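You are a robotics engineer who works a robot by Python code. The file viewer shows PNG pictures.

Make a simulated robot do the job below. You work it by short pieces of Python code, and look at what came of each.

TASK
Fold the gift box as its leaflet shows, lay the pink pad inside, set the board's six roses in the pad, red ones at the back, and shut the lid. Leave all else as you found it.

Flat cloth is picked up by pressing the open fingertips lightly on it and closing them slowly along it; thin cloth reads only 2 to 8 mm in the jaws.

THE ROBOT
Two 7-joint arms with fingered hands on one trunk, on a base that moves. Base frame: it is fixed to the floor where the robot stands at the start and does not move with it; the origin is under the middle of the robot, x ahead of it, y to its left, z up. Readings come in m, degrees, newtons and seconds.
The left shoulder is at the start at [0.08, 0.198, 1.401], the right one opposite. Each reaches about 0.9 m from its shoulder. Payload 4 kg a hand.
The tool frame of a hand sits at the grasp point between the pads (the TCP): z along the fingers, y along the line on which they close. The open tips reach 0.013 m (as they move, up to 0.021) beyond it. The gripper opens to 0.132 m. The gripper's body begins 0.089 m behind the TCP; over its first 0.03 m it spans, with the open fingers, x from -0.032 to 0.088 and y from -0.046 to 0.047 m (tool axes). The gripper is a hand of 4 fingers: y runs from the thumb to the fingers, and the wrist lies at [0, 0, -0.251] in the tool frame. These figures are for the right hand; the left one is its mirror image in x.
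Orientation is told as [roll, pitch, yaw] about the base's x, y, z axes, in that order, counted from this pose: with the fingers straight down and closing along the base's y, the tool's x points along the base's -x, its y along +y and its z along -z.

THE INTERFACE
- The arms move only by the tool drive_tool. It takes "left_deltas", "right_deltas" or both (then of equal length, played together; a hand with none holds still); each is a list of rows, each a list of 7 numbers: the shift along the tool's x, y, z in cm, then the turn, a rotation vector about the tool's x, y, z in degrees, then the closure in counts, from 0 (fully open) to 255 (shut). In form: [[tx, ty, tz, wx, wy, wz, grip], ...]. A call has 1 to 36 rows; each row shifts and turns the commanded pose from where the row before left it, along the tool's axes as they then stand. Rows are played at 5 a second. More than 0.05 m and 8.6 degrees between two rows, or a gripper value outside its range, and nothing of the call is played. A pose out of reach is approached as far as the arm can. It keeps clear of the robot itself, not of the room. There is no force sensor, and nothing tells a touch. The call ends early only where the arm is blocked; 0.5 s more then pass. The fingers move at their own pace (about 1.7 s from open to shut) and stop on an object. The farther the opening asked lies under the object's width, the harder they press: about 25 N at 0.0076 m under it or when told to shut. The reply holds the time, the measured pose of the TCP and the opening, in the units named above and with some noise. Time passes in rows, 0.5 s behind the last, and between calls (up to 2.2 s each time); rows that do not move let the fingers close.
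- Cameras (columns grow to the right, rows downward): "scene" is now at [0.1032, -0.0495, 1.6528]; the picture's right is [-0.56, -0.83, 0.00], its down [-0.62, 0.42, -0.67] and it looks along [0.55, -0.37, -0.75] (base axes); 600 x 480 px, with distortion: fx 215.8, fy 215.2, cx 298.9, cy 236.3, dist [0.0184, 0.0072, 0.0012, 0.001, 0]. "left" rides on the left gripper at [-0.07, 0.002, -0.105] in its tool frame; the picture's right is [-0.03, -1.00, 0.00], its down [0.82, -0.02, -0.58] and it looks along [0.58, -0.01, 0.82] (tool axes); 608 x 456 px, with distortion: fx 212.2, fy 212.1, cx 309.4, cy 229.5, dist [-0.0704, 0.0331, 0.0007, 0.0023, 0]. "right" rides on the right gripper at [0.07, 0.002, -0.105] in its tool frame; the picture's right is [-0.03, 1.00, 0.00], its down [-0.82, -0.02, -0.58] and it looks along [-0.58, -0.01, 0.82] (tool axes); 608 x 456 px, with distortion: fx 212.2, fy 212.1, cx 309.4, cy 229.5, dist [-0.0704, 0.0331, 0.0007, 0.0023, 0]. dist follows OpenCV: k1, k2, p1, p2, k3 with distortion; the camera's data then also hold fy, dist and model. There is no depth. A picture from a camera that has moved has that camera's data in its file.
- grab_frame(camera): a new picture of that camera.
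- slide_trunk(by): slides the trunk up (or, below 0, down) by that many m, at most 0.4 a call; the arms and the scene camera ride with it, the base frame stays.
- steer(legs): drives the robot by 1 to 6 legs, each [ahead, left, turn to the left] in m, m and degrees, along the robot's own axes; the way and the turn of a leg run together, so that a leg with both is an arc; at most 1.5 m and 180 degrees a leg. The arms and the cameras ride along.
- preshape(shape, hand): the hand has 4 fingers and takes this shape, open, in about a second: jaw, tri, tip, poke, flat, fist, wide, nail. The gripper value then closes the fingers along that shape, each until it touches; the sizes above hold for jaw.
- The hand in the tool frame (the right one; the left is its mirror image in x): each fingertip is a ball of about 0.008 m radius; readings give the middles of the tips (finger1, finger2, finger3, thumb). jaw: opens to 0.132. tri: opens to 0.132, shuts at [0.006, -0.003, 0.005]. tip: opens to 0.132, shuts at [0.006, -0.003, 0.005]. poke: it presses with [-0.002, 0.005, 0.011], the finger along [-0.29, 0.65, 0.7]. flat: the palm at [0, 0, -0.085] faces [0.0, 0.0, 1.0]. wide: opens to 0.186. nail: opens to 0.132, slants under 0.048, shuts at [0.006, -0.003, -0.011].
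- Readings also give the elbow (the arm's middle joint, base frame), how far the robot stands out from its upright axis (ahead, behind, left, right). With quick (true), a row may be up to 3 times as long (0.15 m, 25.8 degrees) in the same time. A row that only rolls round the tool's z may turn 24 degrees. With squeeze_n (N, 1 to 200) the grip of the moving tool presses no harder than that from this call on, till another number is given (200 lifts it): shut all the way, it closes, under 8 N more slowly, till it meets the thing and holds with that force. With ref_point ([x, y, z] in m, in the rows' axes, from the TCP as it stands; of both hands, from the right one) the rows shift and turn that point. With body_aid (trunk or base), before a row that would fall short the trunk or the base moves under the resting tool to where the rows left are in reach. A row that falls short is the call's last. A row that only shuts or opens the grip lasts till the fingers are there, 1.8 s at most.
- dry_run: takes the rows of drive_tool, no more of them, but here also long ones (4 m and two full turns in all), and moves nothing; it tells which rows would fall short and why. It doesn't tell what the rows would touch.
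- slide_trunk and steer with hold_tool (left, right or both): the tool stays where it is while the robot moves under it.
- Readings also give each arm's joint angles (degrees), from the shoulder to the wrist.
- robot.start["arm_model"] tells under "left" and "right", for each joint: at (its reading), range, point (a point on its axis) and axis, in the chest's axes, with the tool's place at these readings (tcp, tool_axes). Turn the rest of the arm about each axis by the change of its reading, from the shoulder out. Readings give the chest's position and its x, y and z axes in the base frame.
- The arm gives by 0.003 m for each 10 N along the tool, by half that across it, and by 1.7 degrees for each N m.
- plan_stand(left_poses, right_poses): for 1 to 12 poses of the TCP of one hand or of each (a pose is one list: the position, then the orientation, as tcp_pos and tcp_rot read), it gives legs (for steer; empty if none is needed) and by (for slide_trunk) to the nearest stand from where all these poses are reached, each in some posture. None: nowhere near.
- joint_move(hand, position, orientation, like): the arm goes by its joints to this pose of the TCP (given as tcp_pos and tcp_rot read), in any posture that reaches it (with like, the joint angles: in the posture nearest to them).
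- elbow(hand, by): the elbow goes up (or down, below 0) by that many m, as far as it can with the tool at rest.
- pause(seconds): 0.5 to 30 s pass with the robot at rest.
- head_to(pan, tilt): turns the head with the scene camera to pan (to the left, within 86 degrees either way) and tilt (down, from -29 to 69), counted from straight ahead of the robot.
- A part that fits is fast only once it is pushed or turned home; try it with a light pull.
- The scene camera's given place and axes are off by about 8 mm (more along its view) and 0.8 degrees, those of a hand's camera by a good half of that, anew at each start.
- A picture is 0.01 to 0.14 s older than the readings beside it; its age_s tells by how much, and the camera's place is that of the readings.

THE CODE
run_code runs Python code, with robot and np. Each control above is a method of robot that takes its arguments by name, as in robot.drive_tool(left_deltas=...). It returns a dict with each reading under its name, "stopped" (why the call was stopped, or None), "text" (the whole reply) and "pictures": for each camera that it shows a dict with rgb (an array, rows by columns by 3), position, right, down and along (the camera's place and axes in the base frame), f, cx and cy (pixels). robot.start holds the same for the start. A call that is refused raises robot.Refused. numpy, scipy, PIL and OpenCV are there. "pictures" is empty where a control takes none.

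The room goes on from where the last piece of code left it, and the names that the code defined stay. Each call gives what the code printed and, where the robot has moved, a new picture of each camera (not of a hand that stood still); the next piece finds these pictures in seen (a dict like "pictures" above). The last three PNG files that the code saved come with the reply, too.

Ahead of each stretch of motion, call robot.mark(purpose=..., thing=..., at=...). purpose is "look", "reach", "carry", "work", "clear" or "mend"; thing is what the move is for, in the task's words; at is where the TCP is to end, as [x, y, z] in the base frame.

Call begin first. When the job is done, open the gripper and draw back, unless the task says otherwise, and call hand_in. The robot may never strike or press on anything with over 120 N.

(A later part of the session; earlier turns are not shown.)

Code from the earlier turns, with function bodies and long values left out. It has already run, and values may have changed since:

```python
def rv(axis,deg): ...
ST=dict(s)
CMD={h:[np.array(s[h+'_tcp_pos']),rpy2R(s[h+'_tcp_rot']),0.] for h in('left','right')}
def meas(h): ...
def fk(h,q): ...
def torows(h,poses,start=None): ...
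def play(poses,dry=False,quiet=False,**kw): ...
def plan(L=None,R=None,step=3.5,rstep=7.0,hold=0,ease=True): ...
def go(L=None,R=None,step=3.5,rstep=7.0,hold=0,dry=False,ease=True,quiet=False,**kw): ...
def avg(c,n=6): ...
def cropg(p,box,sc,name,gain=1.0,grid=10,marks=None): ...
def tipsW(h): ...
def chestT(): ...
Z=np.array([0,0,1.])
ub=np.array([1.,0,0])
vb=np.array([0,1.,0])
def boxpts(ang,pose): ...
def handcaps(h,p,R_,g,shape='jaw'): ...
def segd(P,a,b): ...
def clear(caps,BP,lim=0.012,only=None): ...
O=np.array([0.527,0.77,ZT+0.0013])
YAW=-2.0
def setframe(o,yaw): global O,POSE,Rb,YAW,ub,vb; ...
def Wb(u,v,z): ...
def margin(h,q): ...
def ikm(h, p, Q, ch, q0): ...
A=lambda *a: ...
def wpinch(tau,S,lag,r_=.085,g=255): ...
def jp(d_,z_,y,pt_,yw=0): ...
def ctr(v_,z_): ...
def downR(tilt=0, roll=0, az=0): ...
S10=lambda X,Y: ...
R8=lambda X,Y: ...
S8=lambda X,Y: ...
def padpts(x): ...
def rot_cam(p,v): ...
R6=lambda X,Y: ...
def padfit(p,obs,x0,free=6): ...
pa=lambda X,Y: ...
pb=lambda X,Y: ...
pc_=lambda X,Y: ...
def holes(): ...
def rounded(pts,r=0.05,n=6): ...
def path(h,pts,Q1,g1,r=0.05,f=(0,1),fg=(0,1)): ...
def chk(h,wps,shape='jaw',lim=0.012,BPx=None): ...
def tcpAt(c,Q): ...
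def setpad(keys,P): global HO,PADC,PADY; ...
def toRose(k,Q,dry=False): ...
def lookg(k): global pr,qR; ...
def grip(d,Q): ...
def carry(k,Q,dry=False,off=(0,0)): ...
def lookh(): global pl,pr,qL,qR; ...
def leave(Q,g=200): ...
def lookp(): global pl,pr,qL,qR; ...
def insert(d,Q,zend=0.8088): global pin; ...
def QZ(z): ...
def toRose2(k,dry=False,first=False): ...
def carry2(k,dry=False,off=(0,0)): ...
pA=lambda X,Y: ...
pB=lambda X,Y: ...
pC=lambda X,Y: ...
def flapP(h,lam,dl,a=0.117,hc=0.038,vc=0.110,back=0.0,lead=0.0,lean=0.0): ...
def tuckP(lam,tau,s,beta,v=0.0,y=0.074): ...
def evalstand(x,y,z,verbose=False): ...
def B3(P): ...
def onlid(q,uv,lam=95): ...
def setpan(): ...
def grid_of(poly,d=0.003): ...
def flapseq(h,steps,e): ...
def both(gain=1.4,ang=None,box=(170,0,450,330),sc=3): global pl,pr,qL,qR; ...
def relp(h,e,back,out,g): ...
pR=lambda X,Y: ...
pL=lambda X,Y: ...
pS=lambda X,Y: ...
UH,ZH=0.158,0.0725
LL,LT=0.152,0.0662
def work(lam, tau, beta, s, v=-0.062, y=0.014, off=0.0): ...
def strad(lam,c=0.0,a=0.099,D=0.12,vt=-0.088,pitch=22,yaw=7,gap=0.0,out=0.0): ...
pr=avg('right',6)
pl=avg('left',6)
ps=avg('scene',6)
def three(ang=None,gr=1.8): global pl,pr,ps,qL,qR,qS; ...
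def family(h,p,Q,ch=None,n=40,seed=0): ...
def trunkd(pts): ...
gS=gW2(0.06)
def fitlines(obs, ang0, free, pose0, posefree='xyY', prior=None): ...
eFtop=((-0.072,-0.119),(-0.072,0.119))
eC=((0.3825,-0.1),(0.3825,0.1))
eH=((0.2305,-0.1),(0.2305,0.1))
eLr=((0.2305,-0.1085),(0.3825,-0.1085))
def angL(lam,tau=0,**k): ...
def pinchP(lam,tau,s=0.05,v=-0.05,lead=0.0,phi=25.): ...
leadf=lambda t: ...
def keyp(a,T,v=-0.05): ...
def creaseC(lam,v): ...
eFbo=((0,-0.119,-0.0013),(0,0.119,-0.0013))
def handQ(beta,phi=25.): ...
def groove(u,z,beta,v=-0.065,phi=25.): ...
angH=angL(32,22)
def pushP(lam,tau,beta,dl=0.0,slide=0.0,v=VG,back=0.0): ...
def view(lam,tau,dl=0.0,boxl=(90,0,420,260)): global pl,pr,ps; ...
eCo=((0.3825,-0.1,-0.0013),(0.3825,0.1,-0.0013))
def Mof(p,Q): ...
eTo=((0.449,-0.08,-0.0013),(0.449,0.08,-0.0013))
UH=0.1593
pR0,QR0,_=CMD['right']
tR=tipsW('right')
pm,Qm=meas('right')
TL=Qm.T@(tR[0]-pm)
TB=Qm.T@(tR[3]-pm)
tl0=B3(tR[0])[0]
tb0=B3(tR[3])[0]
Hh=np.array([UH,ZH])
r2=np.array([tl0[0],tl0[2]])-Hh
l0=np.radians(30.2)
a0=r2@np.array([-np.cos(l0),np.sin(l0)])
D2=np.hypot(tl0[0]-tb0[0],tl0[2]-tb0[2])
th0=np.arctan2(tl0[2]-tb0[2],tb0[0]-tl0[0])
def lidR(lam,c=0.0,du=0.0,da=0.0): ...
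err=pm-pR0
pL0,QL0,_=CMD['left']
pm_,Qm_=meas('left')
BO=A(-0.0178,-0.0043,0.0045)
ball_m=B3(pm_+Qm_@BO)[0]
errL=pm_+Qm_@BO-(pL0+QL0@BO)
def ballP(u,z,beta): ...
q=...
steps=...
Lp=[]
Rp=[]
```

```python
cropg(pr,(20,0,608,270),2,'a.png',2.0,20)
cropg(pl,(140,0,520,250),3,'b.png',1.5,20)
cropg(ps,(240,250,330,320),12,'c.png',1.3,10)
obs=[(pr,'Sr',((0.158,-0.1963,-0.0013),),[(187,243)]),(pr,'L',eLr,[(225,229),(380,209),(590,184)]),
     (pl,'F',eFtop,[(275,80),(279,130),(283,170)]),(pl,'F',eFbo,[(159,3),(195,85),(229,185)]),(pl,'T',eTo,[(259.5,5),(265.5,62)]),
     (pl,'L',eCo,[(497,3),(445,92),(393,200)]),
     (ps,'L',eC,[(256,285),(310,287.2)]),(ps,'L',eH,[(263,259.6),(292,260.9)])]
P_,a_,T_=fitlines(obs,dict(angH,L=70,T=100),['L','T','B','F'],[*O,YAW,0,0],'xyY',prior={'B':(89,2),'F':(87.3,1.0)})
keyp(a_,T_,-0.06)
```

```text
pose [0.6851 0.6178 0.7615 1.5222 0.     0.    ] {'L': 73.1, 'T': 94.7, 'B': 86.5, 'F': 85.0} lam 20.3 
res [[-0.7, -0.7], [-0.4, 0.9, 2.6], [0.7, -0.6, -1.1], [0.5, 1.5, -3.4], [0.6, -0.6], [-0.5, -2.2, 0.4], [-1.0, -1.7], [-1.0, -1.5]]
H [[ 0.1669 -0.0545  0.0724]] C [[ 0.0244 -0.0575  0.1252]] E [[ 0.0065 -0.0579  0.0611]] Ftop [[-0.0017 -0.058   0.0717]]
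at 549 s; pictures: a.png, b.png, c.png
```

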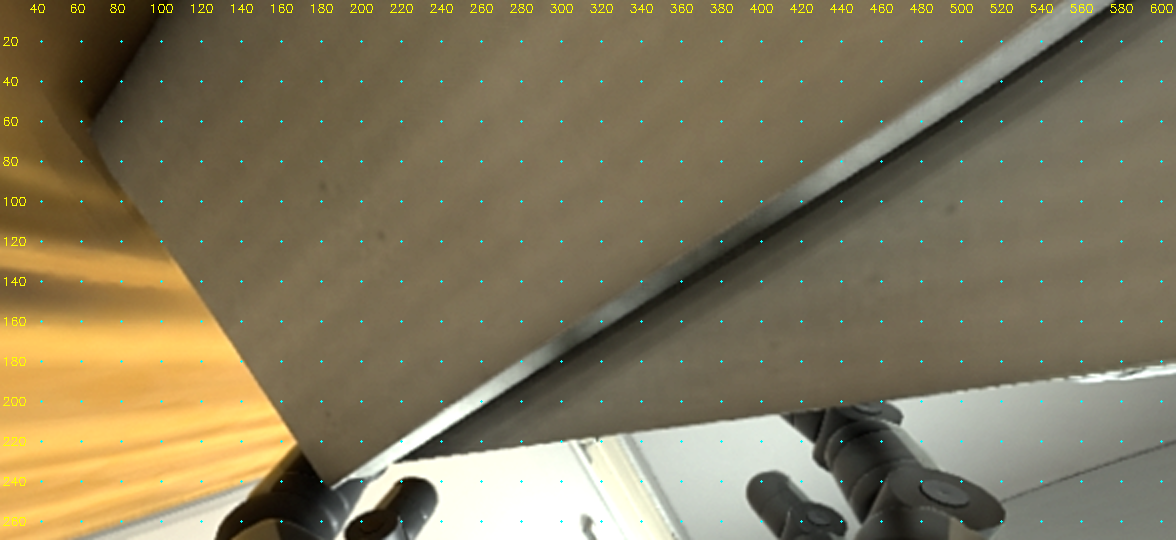

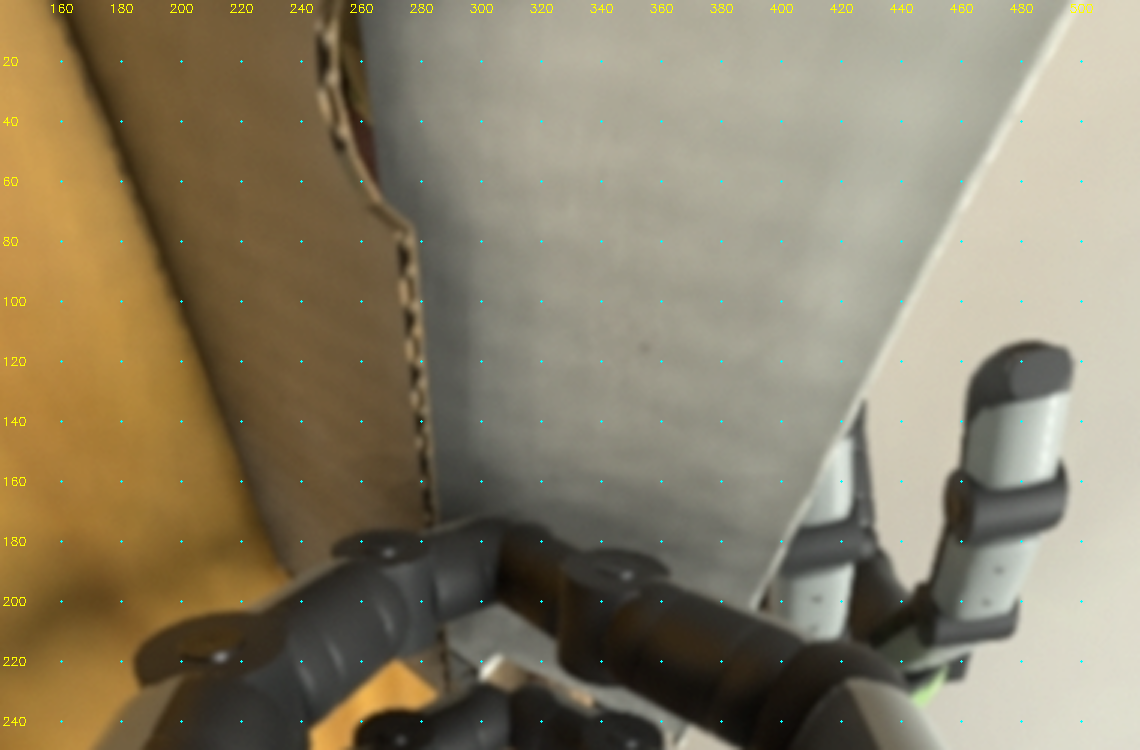

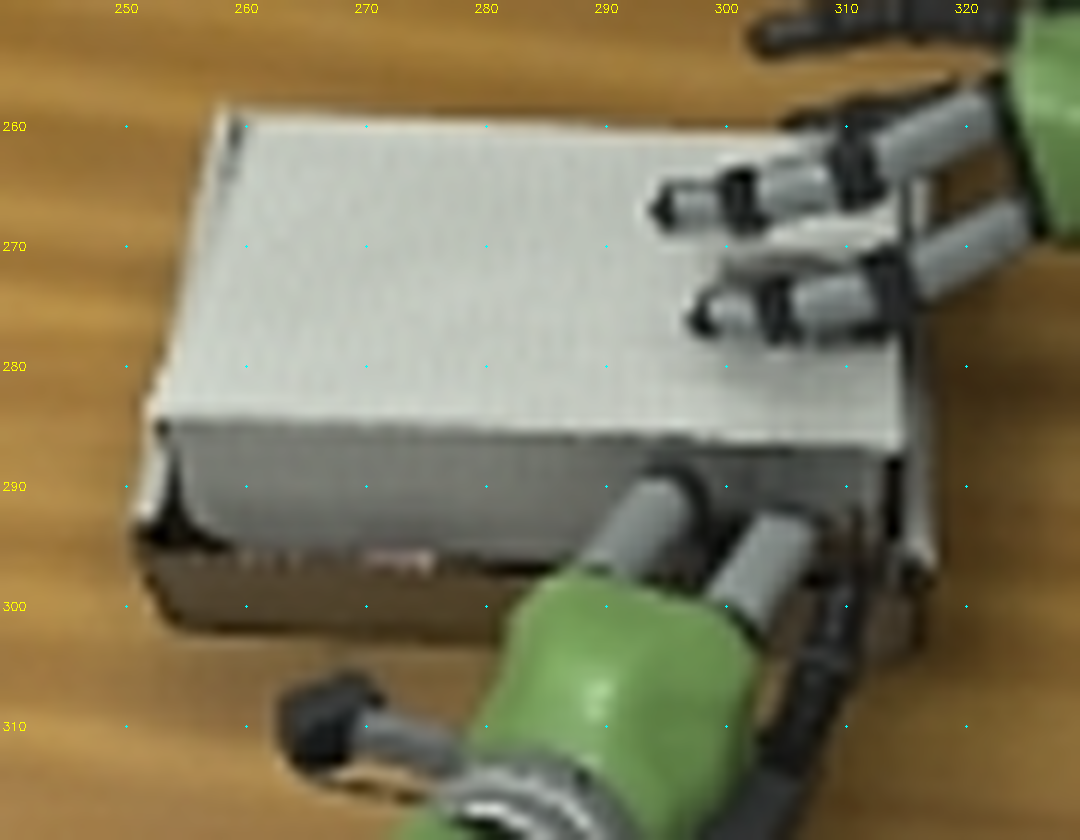

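```python
Rp=[]; g2=gS-12
for i,(lam,du) in enumerate([(18.5,.003),(17,.003),(15.5,.003),(13.5,.003),(11,.003),(8.5,.003),(6,.003),(3.5,.003),(1.5,.003),(0,.003),(-1.3,.003),(-2.3,.003),(-2.8,.003)]):
    p,Q=lidR(lam,0,du); w=[0.5,1.0][min(i,1)]; Rp.append((p-w*0.0042*Q[:,1],Q,g2))
Rp+=[Rp[-1]]*5
pL0,QL0,_=CMD['left']; QLe,_=handQ(36,22)
offs=[(0,0,0),(-0.001,0,0),(-0.004,0,0.001),(-0.010,0,0.002),(-0.019,0.002,0.006),(-0.030,0.008,0.014),(-0.041,0.018,0.025),(-0.051,0.031,0.038),(-0.059,0.044,0.050),(-0.064,0.054,0.058),(-0.066,0.058,0.061)]
gl=[255,255,255,255,255,240,215,190,165,150,150]
Lp=[(pL0+o[0]*ub+o[1]*vb+o[2]*Z,QL0,g) for o,g in zip(offs,gl)]; Lp+=[Lp[-1]]*(len(Rp)-len(Lp))
q=np.array(ST['left_joint angles']); qr=np.array(ST['right_joint angles'])
for (p,Q,g),(p2,Q2,_) in list(zip(Lp,Rp))[:13]:
    q,e=ikm('left',p,Q,chestT(),q); qr,e2=ikm('right',p2,Q2,chestT(),qr)
    print(margin('left',q).min().round(),trunkd(fk('left',q)[2]).round(3),clear(handcaps('left',p+errL,Q,g,'wide'),boxpts(angL(15,95),POSE),0.012,only=['F','Sr']),margin('right',qr).min().round(),round(e2,1),B3(p2+err+Q2@(TL+A(0,0.0042,0))))
play({'left':Lp,'right':Rp},dry=True)
```

```text
25.0 0.086 {'F': (0.4, '-f3')} 26.0 0.0 [[ 0.0627 -0.0552  0.115 ]]
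25.0 0.086 {'F': (0.5, '-f3')} 27.0 0.0 [[ 0.0635 -0.0556  0.1115]]
26.0 0.085 {'F': (2.1, '-f3')} 29.0 0.0 [[ 0.0625 -0.0556  0.1089]]
28.0 0.084 {'F': (6.0, '-f3')} 32.0 0.0 [[ 0.0614 -0.0556  0.1054]]
29.0 0.084 {} 34.0 0.0 [[ 0.0601 -0.0556  0.1011]]
27.0 0.083 {} 34.0 0.0 [[ 0.059  -0.0556  0.0966]]
25.0 0.084 {} 33.0 0.0 [[ 0.0581 -0.0556  0.0922]]
23.0 0.086 {} 31.0 0.0 [[ 0.0573 -0.0556  0.0877]]
20.0 0.088 {} 30.0 0.0 [[ 0.0569 -0.0556  0.084 ]]
16.0 0.09 {} 29.0 0.0 [[ 0.0566 -0.0556  0.0813]]
14.0 0.091 {} 28.0 0.0 [[ 0.0564 -0.0556  0.079 ]]
14.0 0.091 {} 28.0 0.0 [[ 0.0563 -0.0556  0.0771]]
14.0 0.091 {} 27.0 0.0 [[ 0.0563 -0.0556  0.0762]]
every row is in reach
left fingertips at the last pose, as now bent (base frame): [[0.616, 0.609, 0.908], [0.606, 0.575, 0.915], [0.611, 0.575, 0.924], [0.617, 0.61, 0.915]]
right fingertips at the last pose, as now bent (base frame): [[0.739, 0.558, 0.836], [0.753, 0.57, 0.867], [0.866, 0.546, 0.829], [0.854, 0.534, 0.797]]
at 549 s; pictures: scene
```

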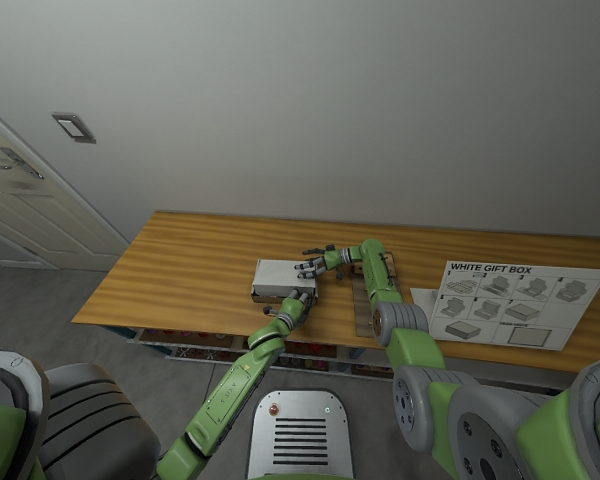

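```python
offs=[(0,0,0),(-0.001,0,0.001),(-0.004,0,0.002),(-0.010,0,0.004),(-0.019,0.002,0.007),(-0.030,0.008,0.014),(-0.041,0.018,0.025),(-0.051,0.031,0.038),(-0.059,0.044,0.050),(-0.064,0.054,0.058),(-0.066,0.058,0.061)]
Lp=[(pL0+o[0]*ub+o[1]*vb+o[2]*Z,QL0,g) for o,g in zip(offs,gl)]; Lp+=[Lp[-1]]*(len(Rp)-len(Lp))
robot.mark(purpose='work',thing='lid: press it shut',at=[float(x) for x in Rp[-1][0]])
r=play({'left':Lp,'right':Rp}); print(B3(tipsW('left')),B3(tipsW('right')),ST['right_fingertips'])
view(0,90,0.0,(120,0,450,260))
```

```text
left [0.6097 0.5934 0.9178] [-55.8  12.7  72.4] open 0.0755 err mm [-1.  -0.9 -0.6] deg 0.3 q [-26.6, -53.5, 22.5, 126.0, 14.0, -44.4, -156.3]
right [0.8022 0.5477 0.8344] [ 40.5 -60.1  41.4] open 0.1156 err mm [-0.3 -1.3  1.3] deg 0.7 q [5.4, 14.2, 26.0, 32.0, 99.5, -99.1, -145.5]
t 552.5 base [0.2392, 0.5347, 2.3] chest [0.2418, 0.5317, 1.3258]
[[-0.0902 -0.0069  0.1124]
 [-0.1014 -0.0398  0.1204]
 [-0.0469 -0.0408  0.1944]
 [-0.0363 -0.0079  0.1869]] [[ 0.0525 -0.0563  0.0766]
 [ 0.066  -0.0446  0.1078]
 [ 0.1883 -0.0718  0.0653]
 [ 0.1745 -0.0828  0.0347]] [[0.0181, 0.0661, 0.0053], [-0.0178, 0.0661, 0.0052], [-0.0181, -0.0662, 0.0048], [0.0173, -0.0656, 0.0053]]
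at 553 s; pictures: scene, right, left, a.png, b.png, c.png
```

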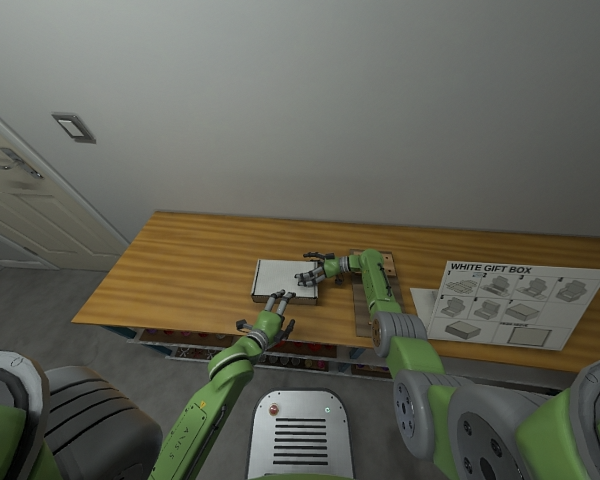

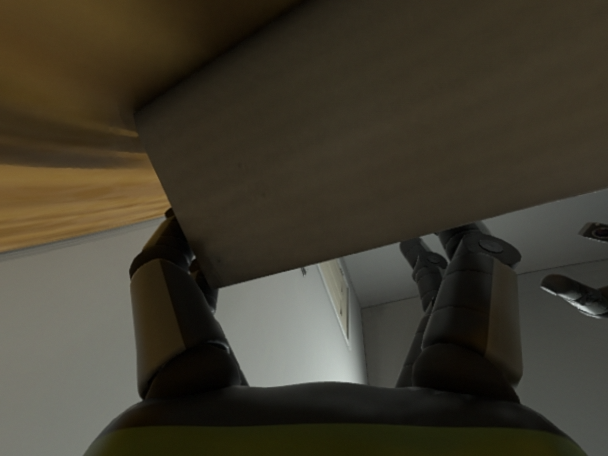

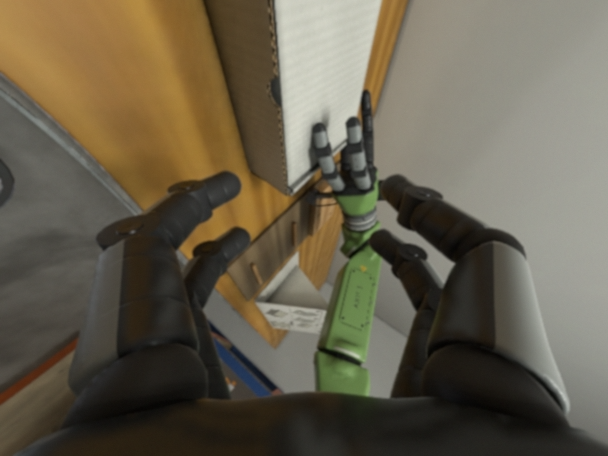

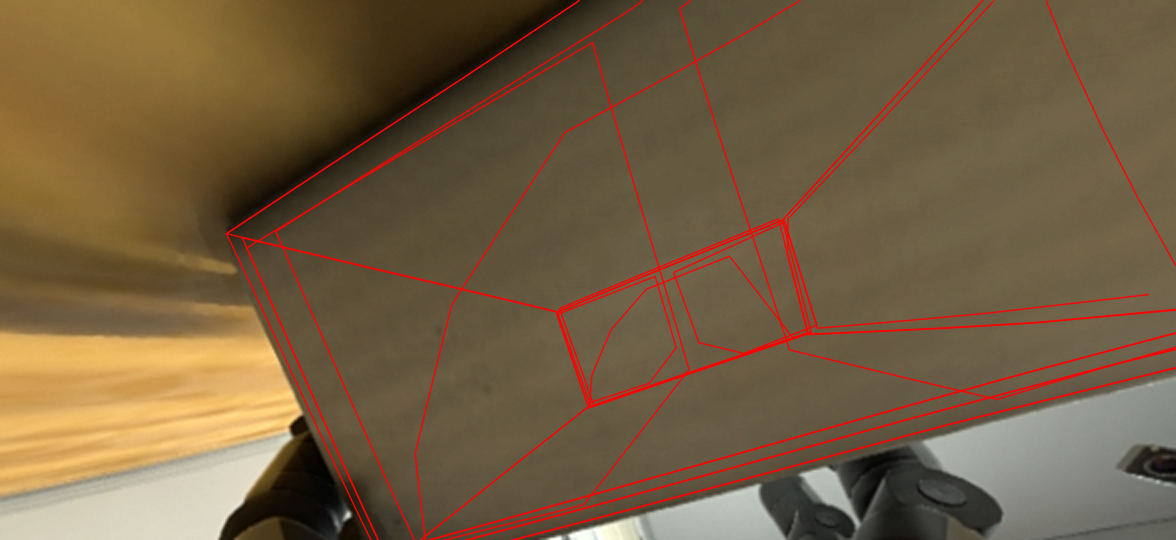

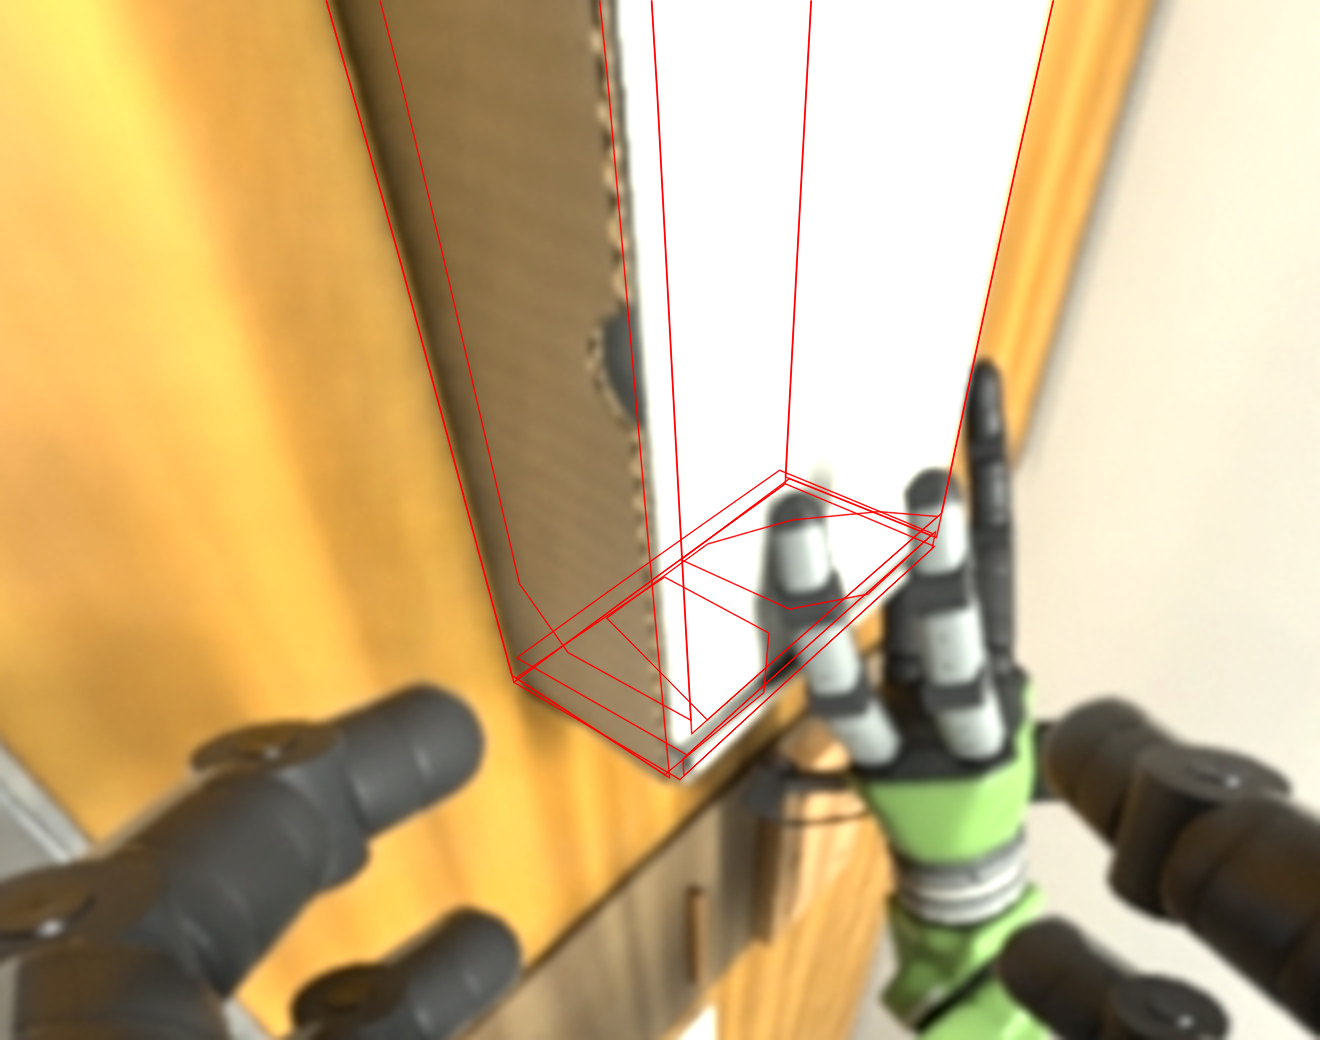

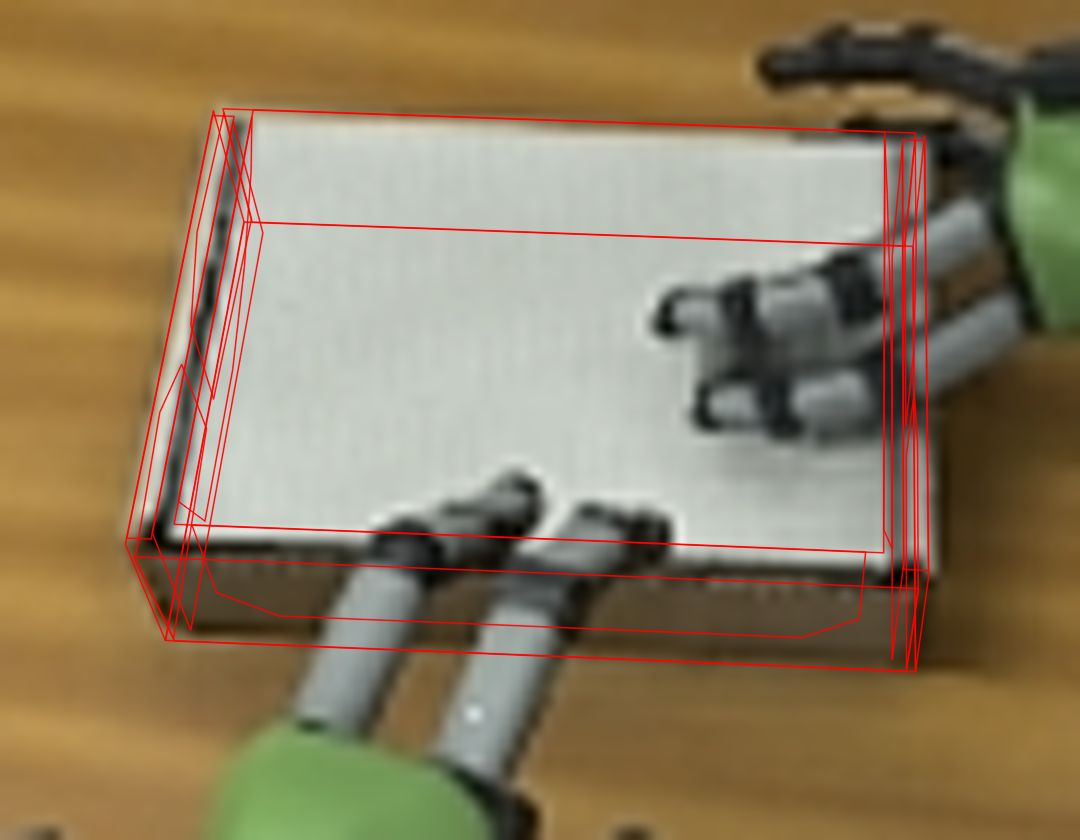

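```python
cropg(pl,(190,0,420,215),5,'b.png',1.05,20)
cropg(ps,(240,250,330,320),12,'c.png',1.25,10)
```

```text
at 553 s; pictures: b.png, c.png
```

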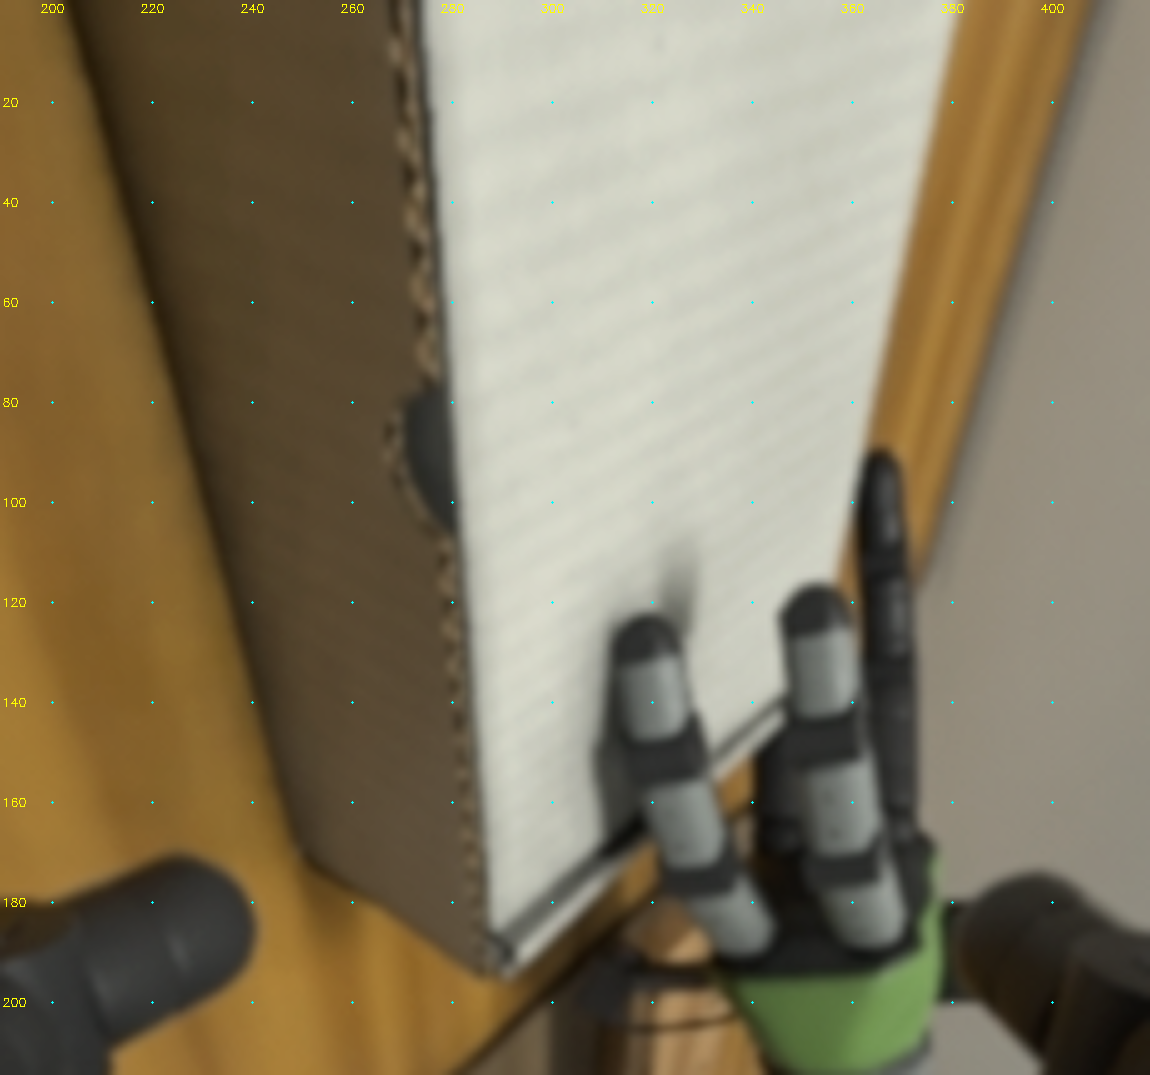

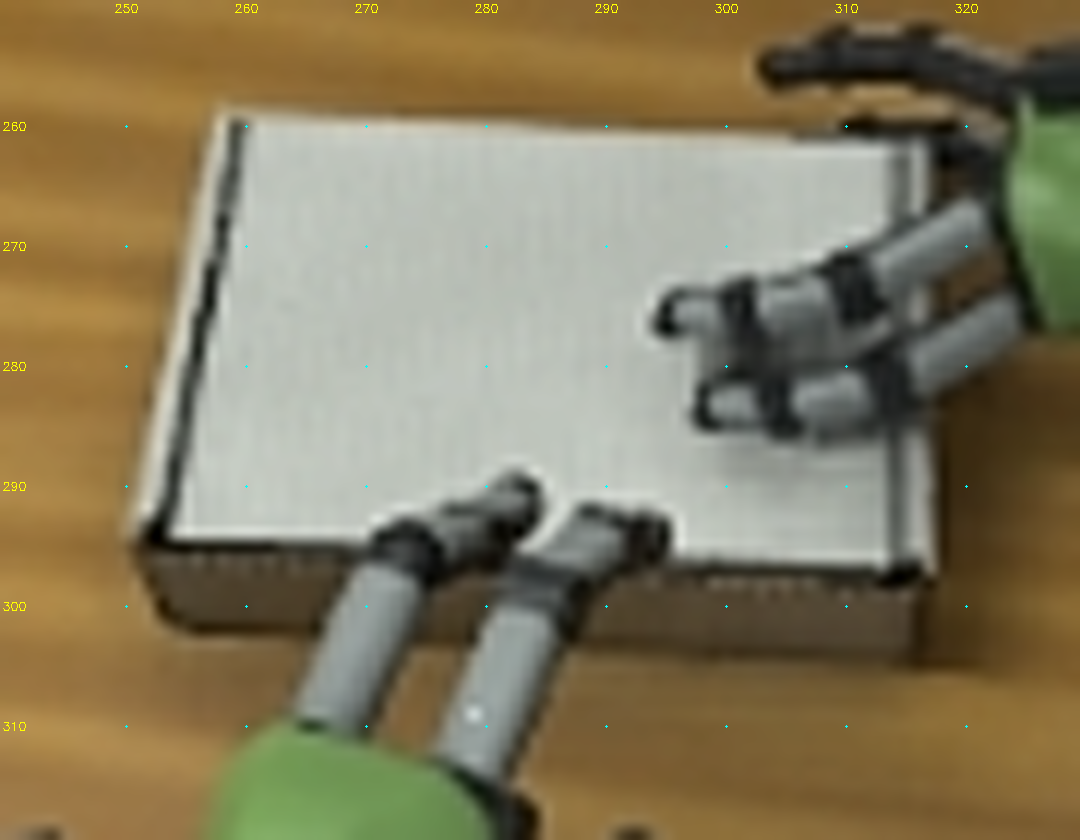

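```python
p0,Q0,g0=CMD['right']
Rp=[(p0+dz*Z+du*ub,Q0,g0) for dz,du in((0.0015,0),(0.004,0),(0.008,0.0),(0.013,0.001),(0.018,0.002),(0.021,0.003))]
robot.mark(purpose='clear',thing='lid of the gift box',at=[float(x) for x in Rp[-1][0]])
r=play({'right':Rp}); print(B3(tipsW('right')))
pl_before=pl; ps_before=ps
pr=avg('right',6); pl=avg('left',6); ps=avg('scene',6)
cropg(pr,(20,0,608,340),2,'a.png',2.0,20)
cropg(pl,(190,0,420,215),5,'b.png',1.05,20)
cropg(ps,(240,250,330,320),12,'c.png',1.25,10)
```

```text
left [0.6101 0.5934 0.9176] [-55.8  12.7  72.4] open 0.0755 err mm [-0.6 -0.9 -0.8] deg 0.3 q [-26.6, -53.5, 22.5, 126.0, 14.0, -44.4, -156.3]
right [0.8069 0.5487 0.8543] [ 39.7 -60.5  42.1] open 0.1156 err mm [ 1.4 -0.3  0.2] deg 0.2 q [5.3, 11.7, 29.6, 34.6, 99.8, -100.5, -141.7]
t 554.0 base [0.2392, 0.5347, 2.3] chest [0.2424, 0.5317, 1.3258]
[[ 0.0571 -0.0553  0.0958]
 [ 0.0703 -0.0437  0.1271]
 [ 0.1931 -0.0708  0.0859]
 [ 0.1796 -0.0818  0.0551]]
at 554 s; pictures: scene, right, a.png, b.png, c.png
```

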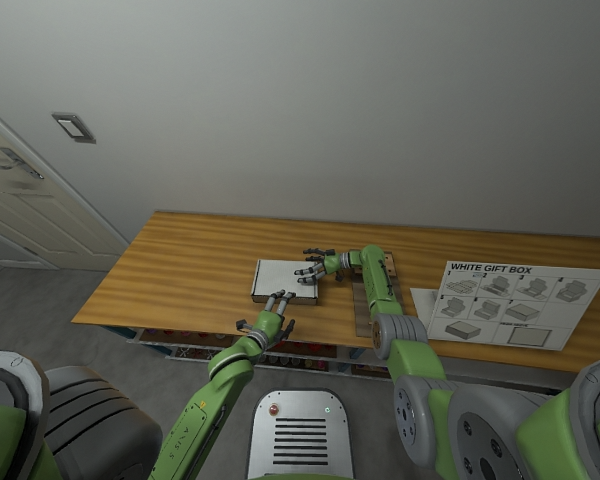

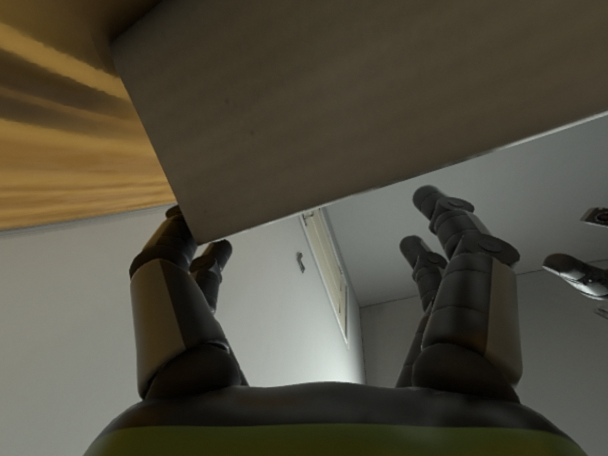

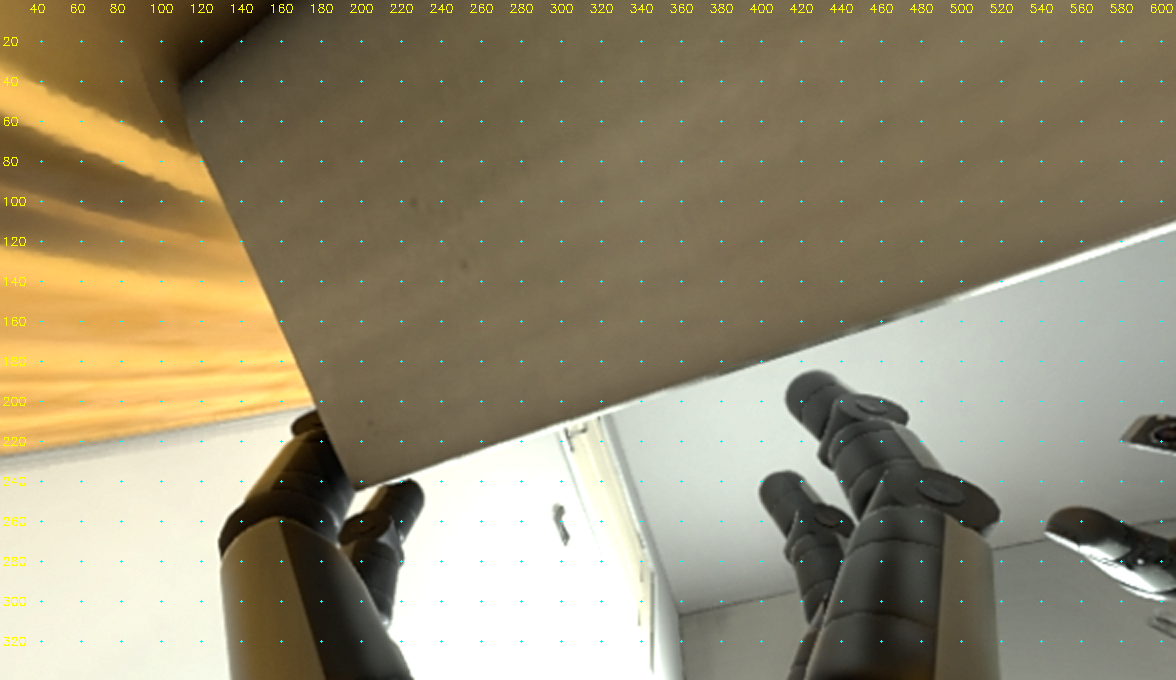

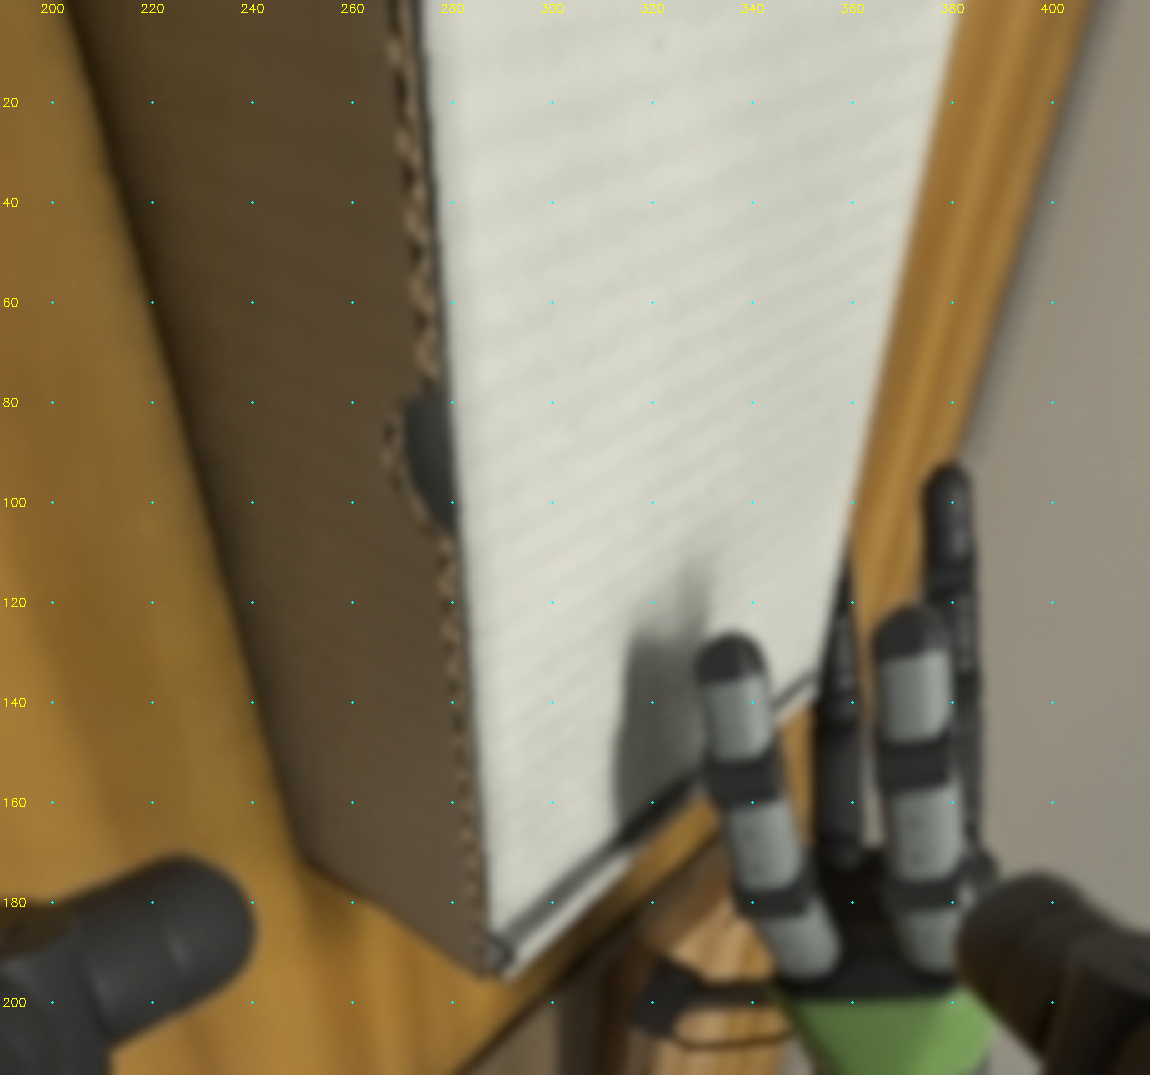

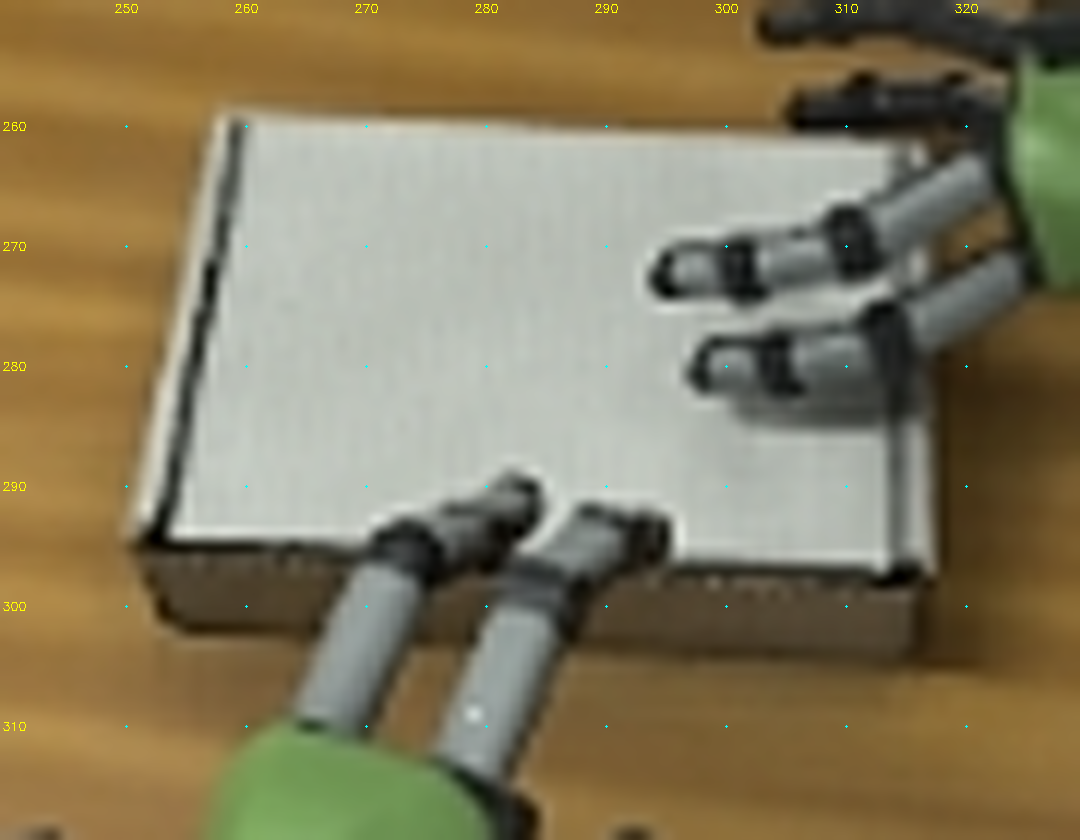

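```python
pR,QR,gR=CMD['right']; pL,QL,gL=CMD['left']
pRe=A(0.775,0.465,0.965); pLe=A(0.585,0.655,0.965)
QLe=rv(Z,-10)@rv(vb,8)@QL
wR=path('right',[pR+A(0.003,-0.008,0.04),pRe],QR,30,r=0.03,fg=(0.35,1))
wL=path('left',[pLe],QLe,30,fg=(0,1))
angH=angL(-1,90)
for h,w in(('right',wR),('left',wL)):
    q=np.array(ST[h+'_joint angles']); ps_=plan(**{'L' if h=='left' else 'R':w},step=2.0)[h]
    for p,Q,g in ps_:
        q,e=ikm(h,p,Q,chestT(),q); print(h,p.round(3),round(g),q.round(),margin(h,q).min().round(),trunkd(fk(h,q)[2]).round(3),clear(handcaps(h,p,Q,g,'wide'),boxpts(angH,POSE),0.02))
go(L=wL,R=wR,step=2.0,dry=True)
```

```text
right [0.806 0.547 0.864] 96 [   5.   11.   30.   36.  100. -102. -140.] 32.0 0.105 {'B': (4.8, '+t2'), 'L': (6.1, '+t2'), 'EBr': (6.2, '+t2'), 'Dr': (9.0, '+t2'), 'Sr': (5.6, '+t2'), 'Rr': (7.3, '+t2'), 'Ir': (9.9, '+t2')}
right [0.806 0.542 0.882] 96 [   6.    9.   32.   40.  101. -104. -135.] 37.0 0.103 {'B': (14.2, '+t3'), 'L': (14.2, '+t3'), 'EBr': (18.0, '+t2'), 'Dr': (17.8, '+t3'), 'Sr': (17.0, '+t2'), 'Rr': (17.6, '+t2'), 'Ir': (19.0, '+t2')}
right [0.804 0.533 0.898] 95 [   7.    8.   33.   44.  102. -107. -131.] 41.0 0.101 {}
right [0.8   0.522 0.912] 86 [   9.    6.   34.   47.  104. -111. -127.] 45.0 0.099 {}
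right [0.795 0.509 0.924] 74 [  10.    4.   36.   51.  106. -115. -123.] 49.0 0.097 {}
right [0.789 0.496 0.936] 61 [  12.    3.   37.   53.  108. -118. -120.] 46.0 0.095 {}
right [0.783 0.484 0.948] 48 [  14.    2.   37.   56.  111. -122. -116.] 42.0 0.094 {}
right [0.778 0.471 0.96 ] 36 [  16.    1.   38.   58.  113. -126. -112.] 38.0 0.092 {}
right [0.775 0.465 0.965] 30 [  16.    0.   39.   59.  115. -128. -110.] 36.0 0.092 {}
left [0.608 0.601 0.924] 137 [ -20.  -48.   14.  133.   25.  -50. -165.] 7.0 0.093 {}
left [0.603 0.613 0.933] 113 [ -12.  -39.   -3.  145.   37.  -61. -172.] 0.0 0.093 {}
left [0.598 0.625 0.942] 89 [  -7.  -39.   -1.  147.   43.  -71. -172.] 0.0 0.092 {}
left [0.592 0.637 0.951] 65 [   0.  -38.    4.  147.   53.  -85. -172.] 0.0 0.088 {}
left [0.587 0.65  0.961] 41 [  10.  -36.    6.  147.   67. -101. -172.] 0.0 0.062 {}
left [0.585 0.655 0.965] 30 [  14.  -35.    7.  147.   72. -107. -172.] 0.0 0.052 {}
left hand would fall short: row 3, 4, 5, 6, 7, 8, 9 (row 3: joint 7 at its end (1 is at the shoulder); short by 0.004 m and 1.0 degrees; the last pose is in reach with the trunk moved by -0.15 m; with body_aid the robot looks for a place from which the rows are in reach)
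left fingertips at the last pose, as now bent (base frame): [[0.563, 0.673, 0.924], [0.547, 0.642, 0.933], [0.61, 0.631, 0.999], [0.626, 0.662, 0.99]]
right fingertips at the last pose, as now bent (base frame): [[0.707, 0.475, 0.969], [0.72, 0.487, 1.001], [0.843, 0.461, 0.959], [0.83, 0.45, 0.928]]
at 554 s; pictures: scene
```

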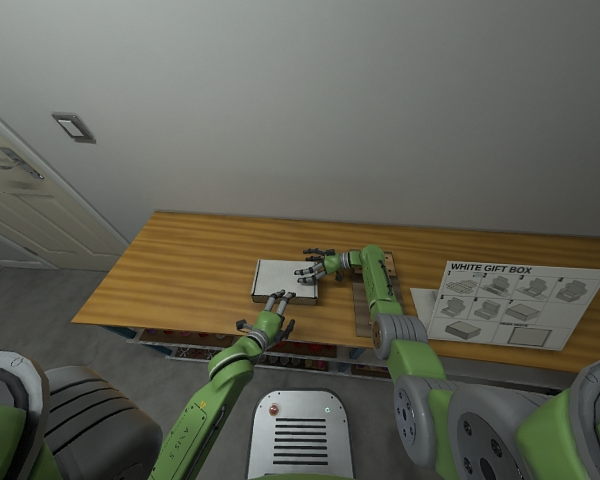

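```python
pLe=A(0.612,0.625,0.985); QLe,_=handQ(52,8); pRe=A(0.795,0.475,0.965)
wL=path('left',[pLe],QLe,30,fg=(0,1)); wR=path('right',[pR+A(0.004,-0.008,0.04),pRe],QR,30,r=0.03,fg=(0.35,1))
ok=True
for h,w in(('left',wL),('right',wR)):
    q=np.array(ST[h+'_joint angles']); ps_=plan(**{'L' if h=='left' else 'R':w},step=2.0)[h]
    for p,Q,g in ps_:
        q,e=ikm(h,p,Q,chestT(),q); c=clear(handcaps(h,p,Q,g,'wide'),boxpts(angH,POSE),0.003); print(h,p.round(3),margin(h,q).min().round(),trunkd(fk(h,q)[2]).round(3),c); ok&=(not c) and margin(h,q).min()>8
d=go(L=wL,R=wR,step=2.0,dry=True)
if ok and 'every row is in reach' in d['text']:
    robot.mark(purpose='clear',thing='gift box',at=[float(x) for x in pRe])
    r=go(L=wL,R=wR,step=2.0)
    pr=avg('right',6); pl=avg('left',6); ps=avg('scene',8)
    cropg(ps,(230,240,420,350),6,'a.png',1.25,1000)
    cropg(ps,(430,250,600,365),7,'b.png',1.4,1000)
    cropg(pl,(120,0,480,260),3,'c.png',1.1,1000)
```

```text
left [0.611 0.598 0.926] 16.0 0.09 {}
left [0.611 0.604 0.939] 15.0 0.09 {}
left [0.611 0.61  0.952] 14.0 0.089 {}
left [0.612 0.616 0.966] 14.0 0.089 {}
left [0.612 0.622 0.979] 15.0 0.089 {}
left [0.612 0.625 0.985] 16.0 0.088 {}
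right [0.807 0.547 0.865] 32.0 0.105 {}
right [0.808 0.541 0.883] 37.0 0.103 {}
right [0.807 0.532 0.901] 41.0 0.102 {}
right [0.805 0.521 0.916] 45.0 0.101 {}
right [0.802 0.507 0.93 ] 48.0 0.099 {}
right [0.799 0.494 0.944] 45.0 0.099 {}
right [0.796 0.481 0.959] 41.0 0.098 {}
right [0.795 0.475 0.965] 40.0 0.098 {}
every row is in reach
left fingertips at the last pose, as now bent (base frame): [[0.579, 0.642, 0.95], [0.576, 0.606, 0.954], [0.648, 0.606, 1.011], [0.651, 0.642, 1.007]]
right fingertips at the last pose, as now bent (base frame): [[0.727, 0.485, 0.969], [0.74, 0.497, 1.001], [0.863, 0.471, 0.959], [0.85, 0.46, 0.928]]
left [0.6115 0.6245 0.9854] [-38.5   6.3  85.3] open 0.1345 err mm [-0.5 -0.5  0.4] deg 0.2 q [-29.8, -51.4, 43.5, 129.5, 21.8, -100.7, -126.2]
right [0.796  0.4736 0.9668] [ 39.8 -60.6  42.1] open 0.1542 err mm [ 1.  -1.4  1.8] deg 0.1 q [14.7, -0.3, 50.3, 43.4, 110.4, -122.4, -117.8]
t 556.1 base [0.2392, 0.5347, 2.3] chest [0.2431, 0.5315, 1.3281]
at 556 s; pictures: scene, right, left, a.png, b.png, c.png
```

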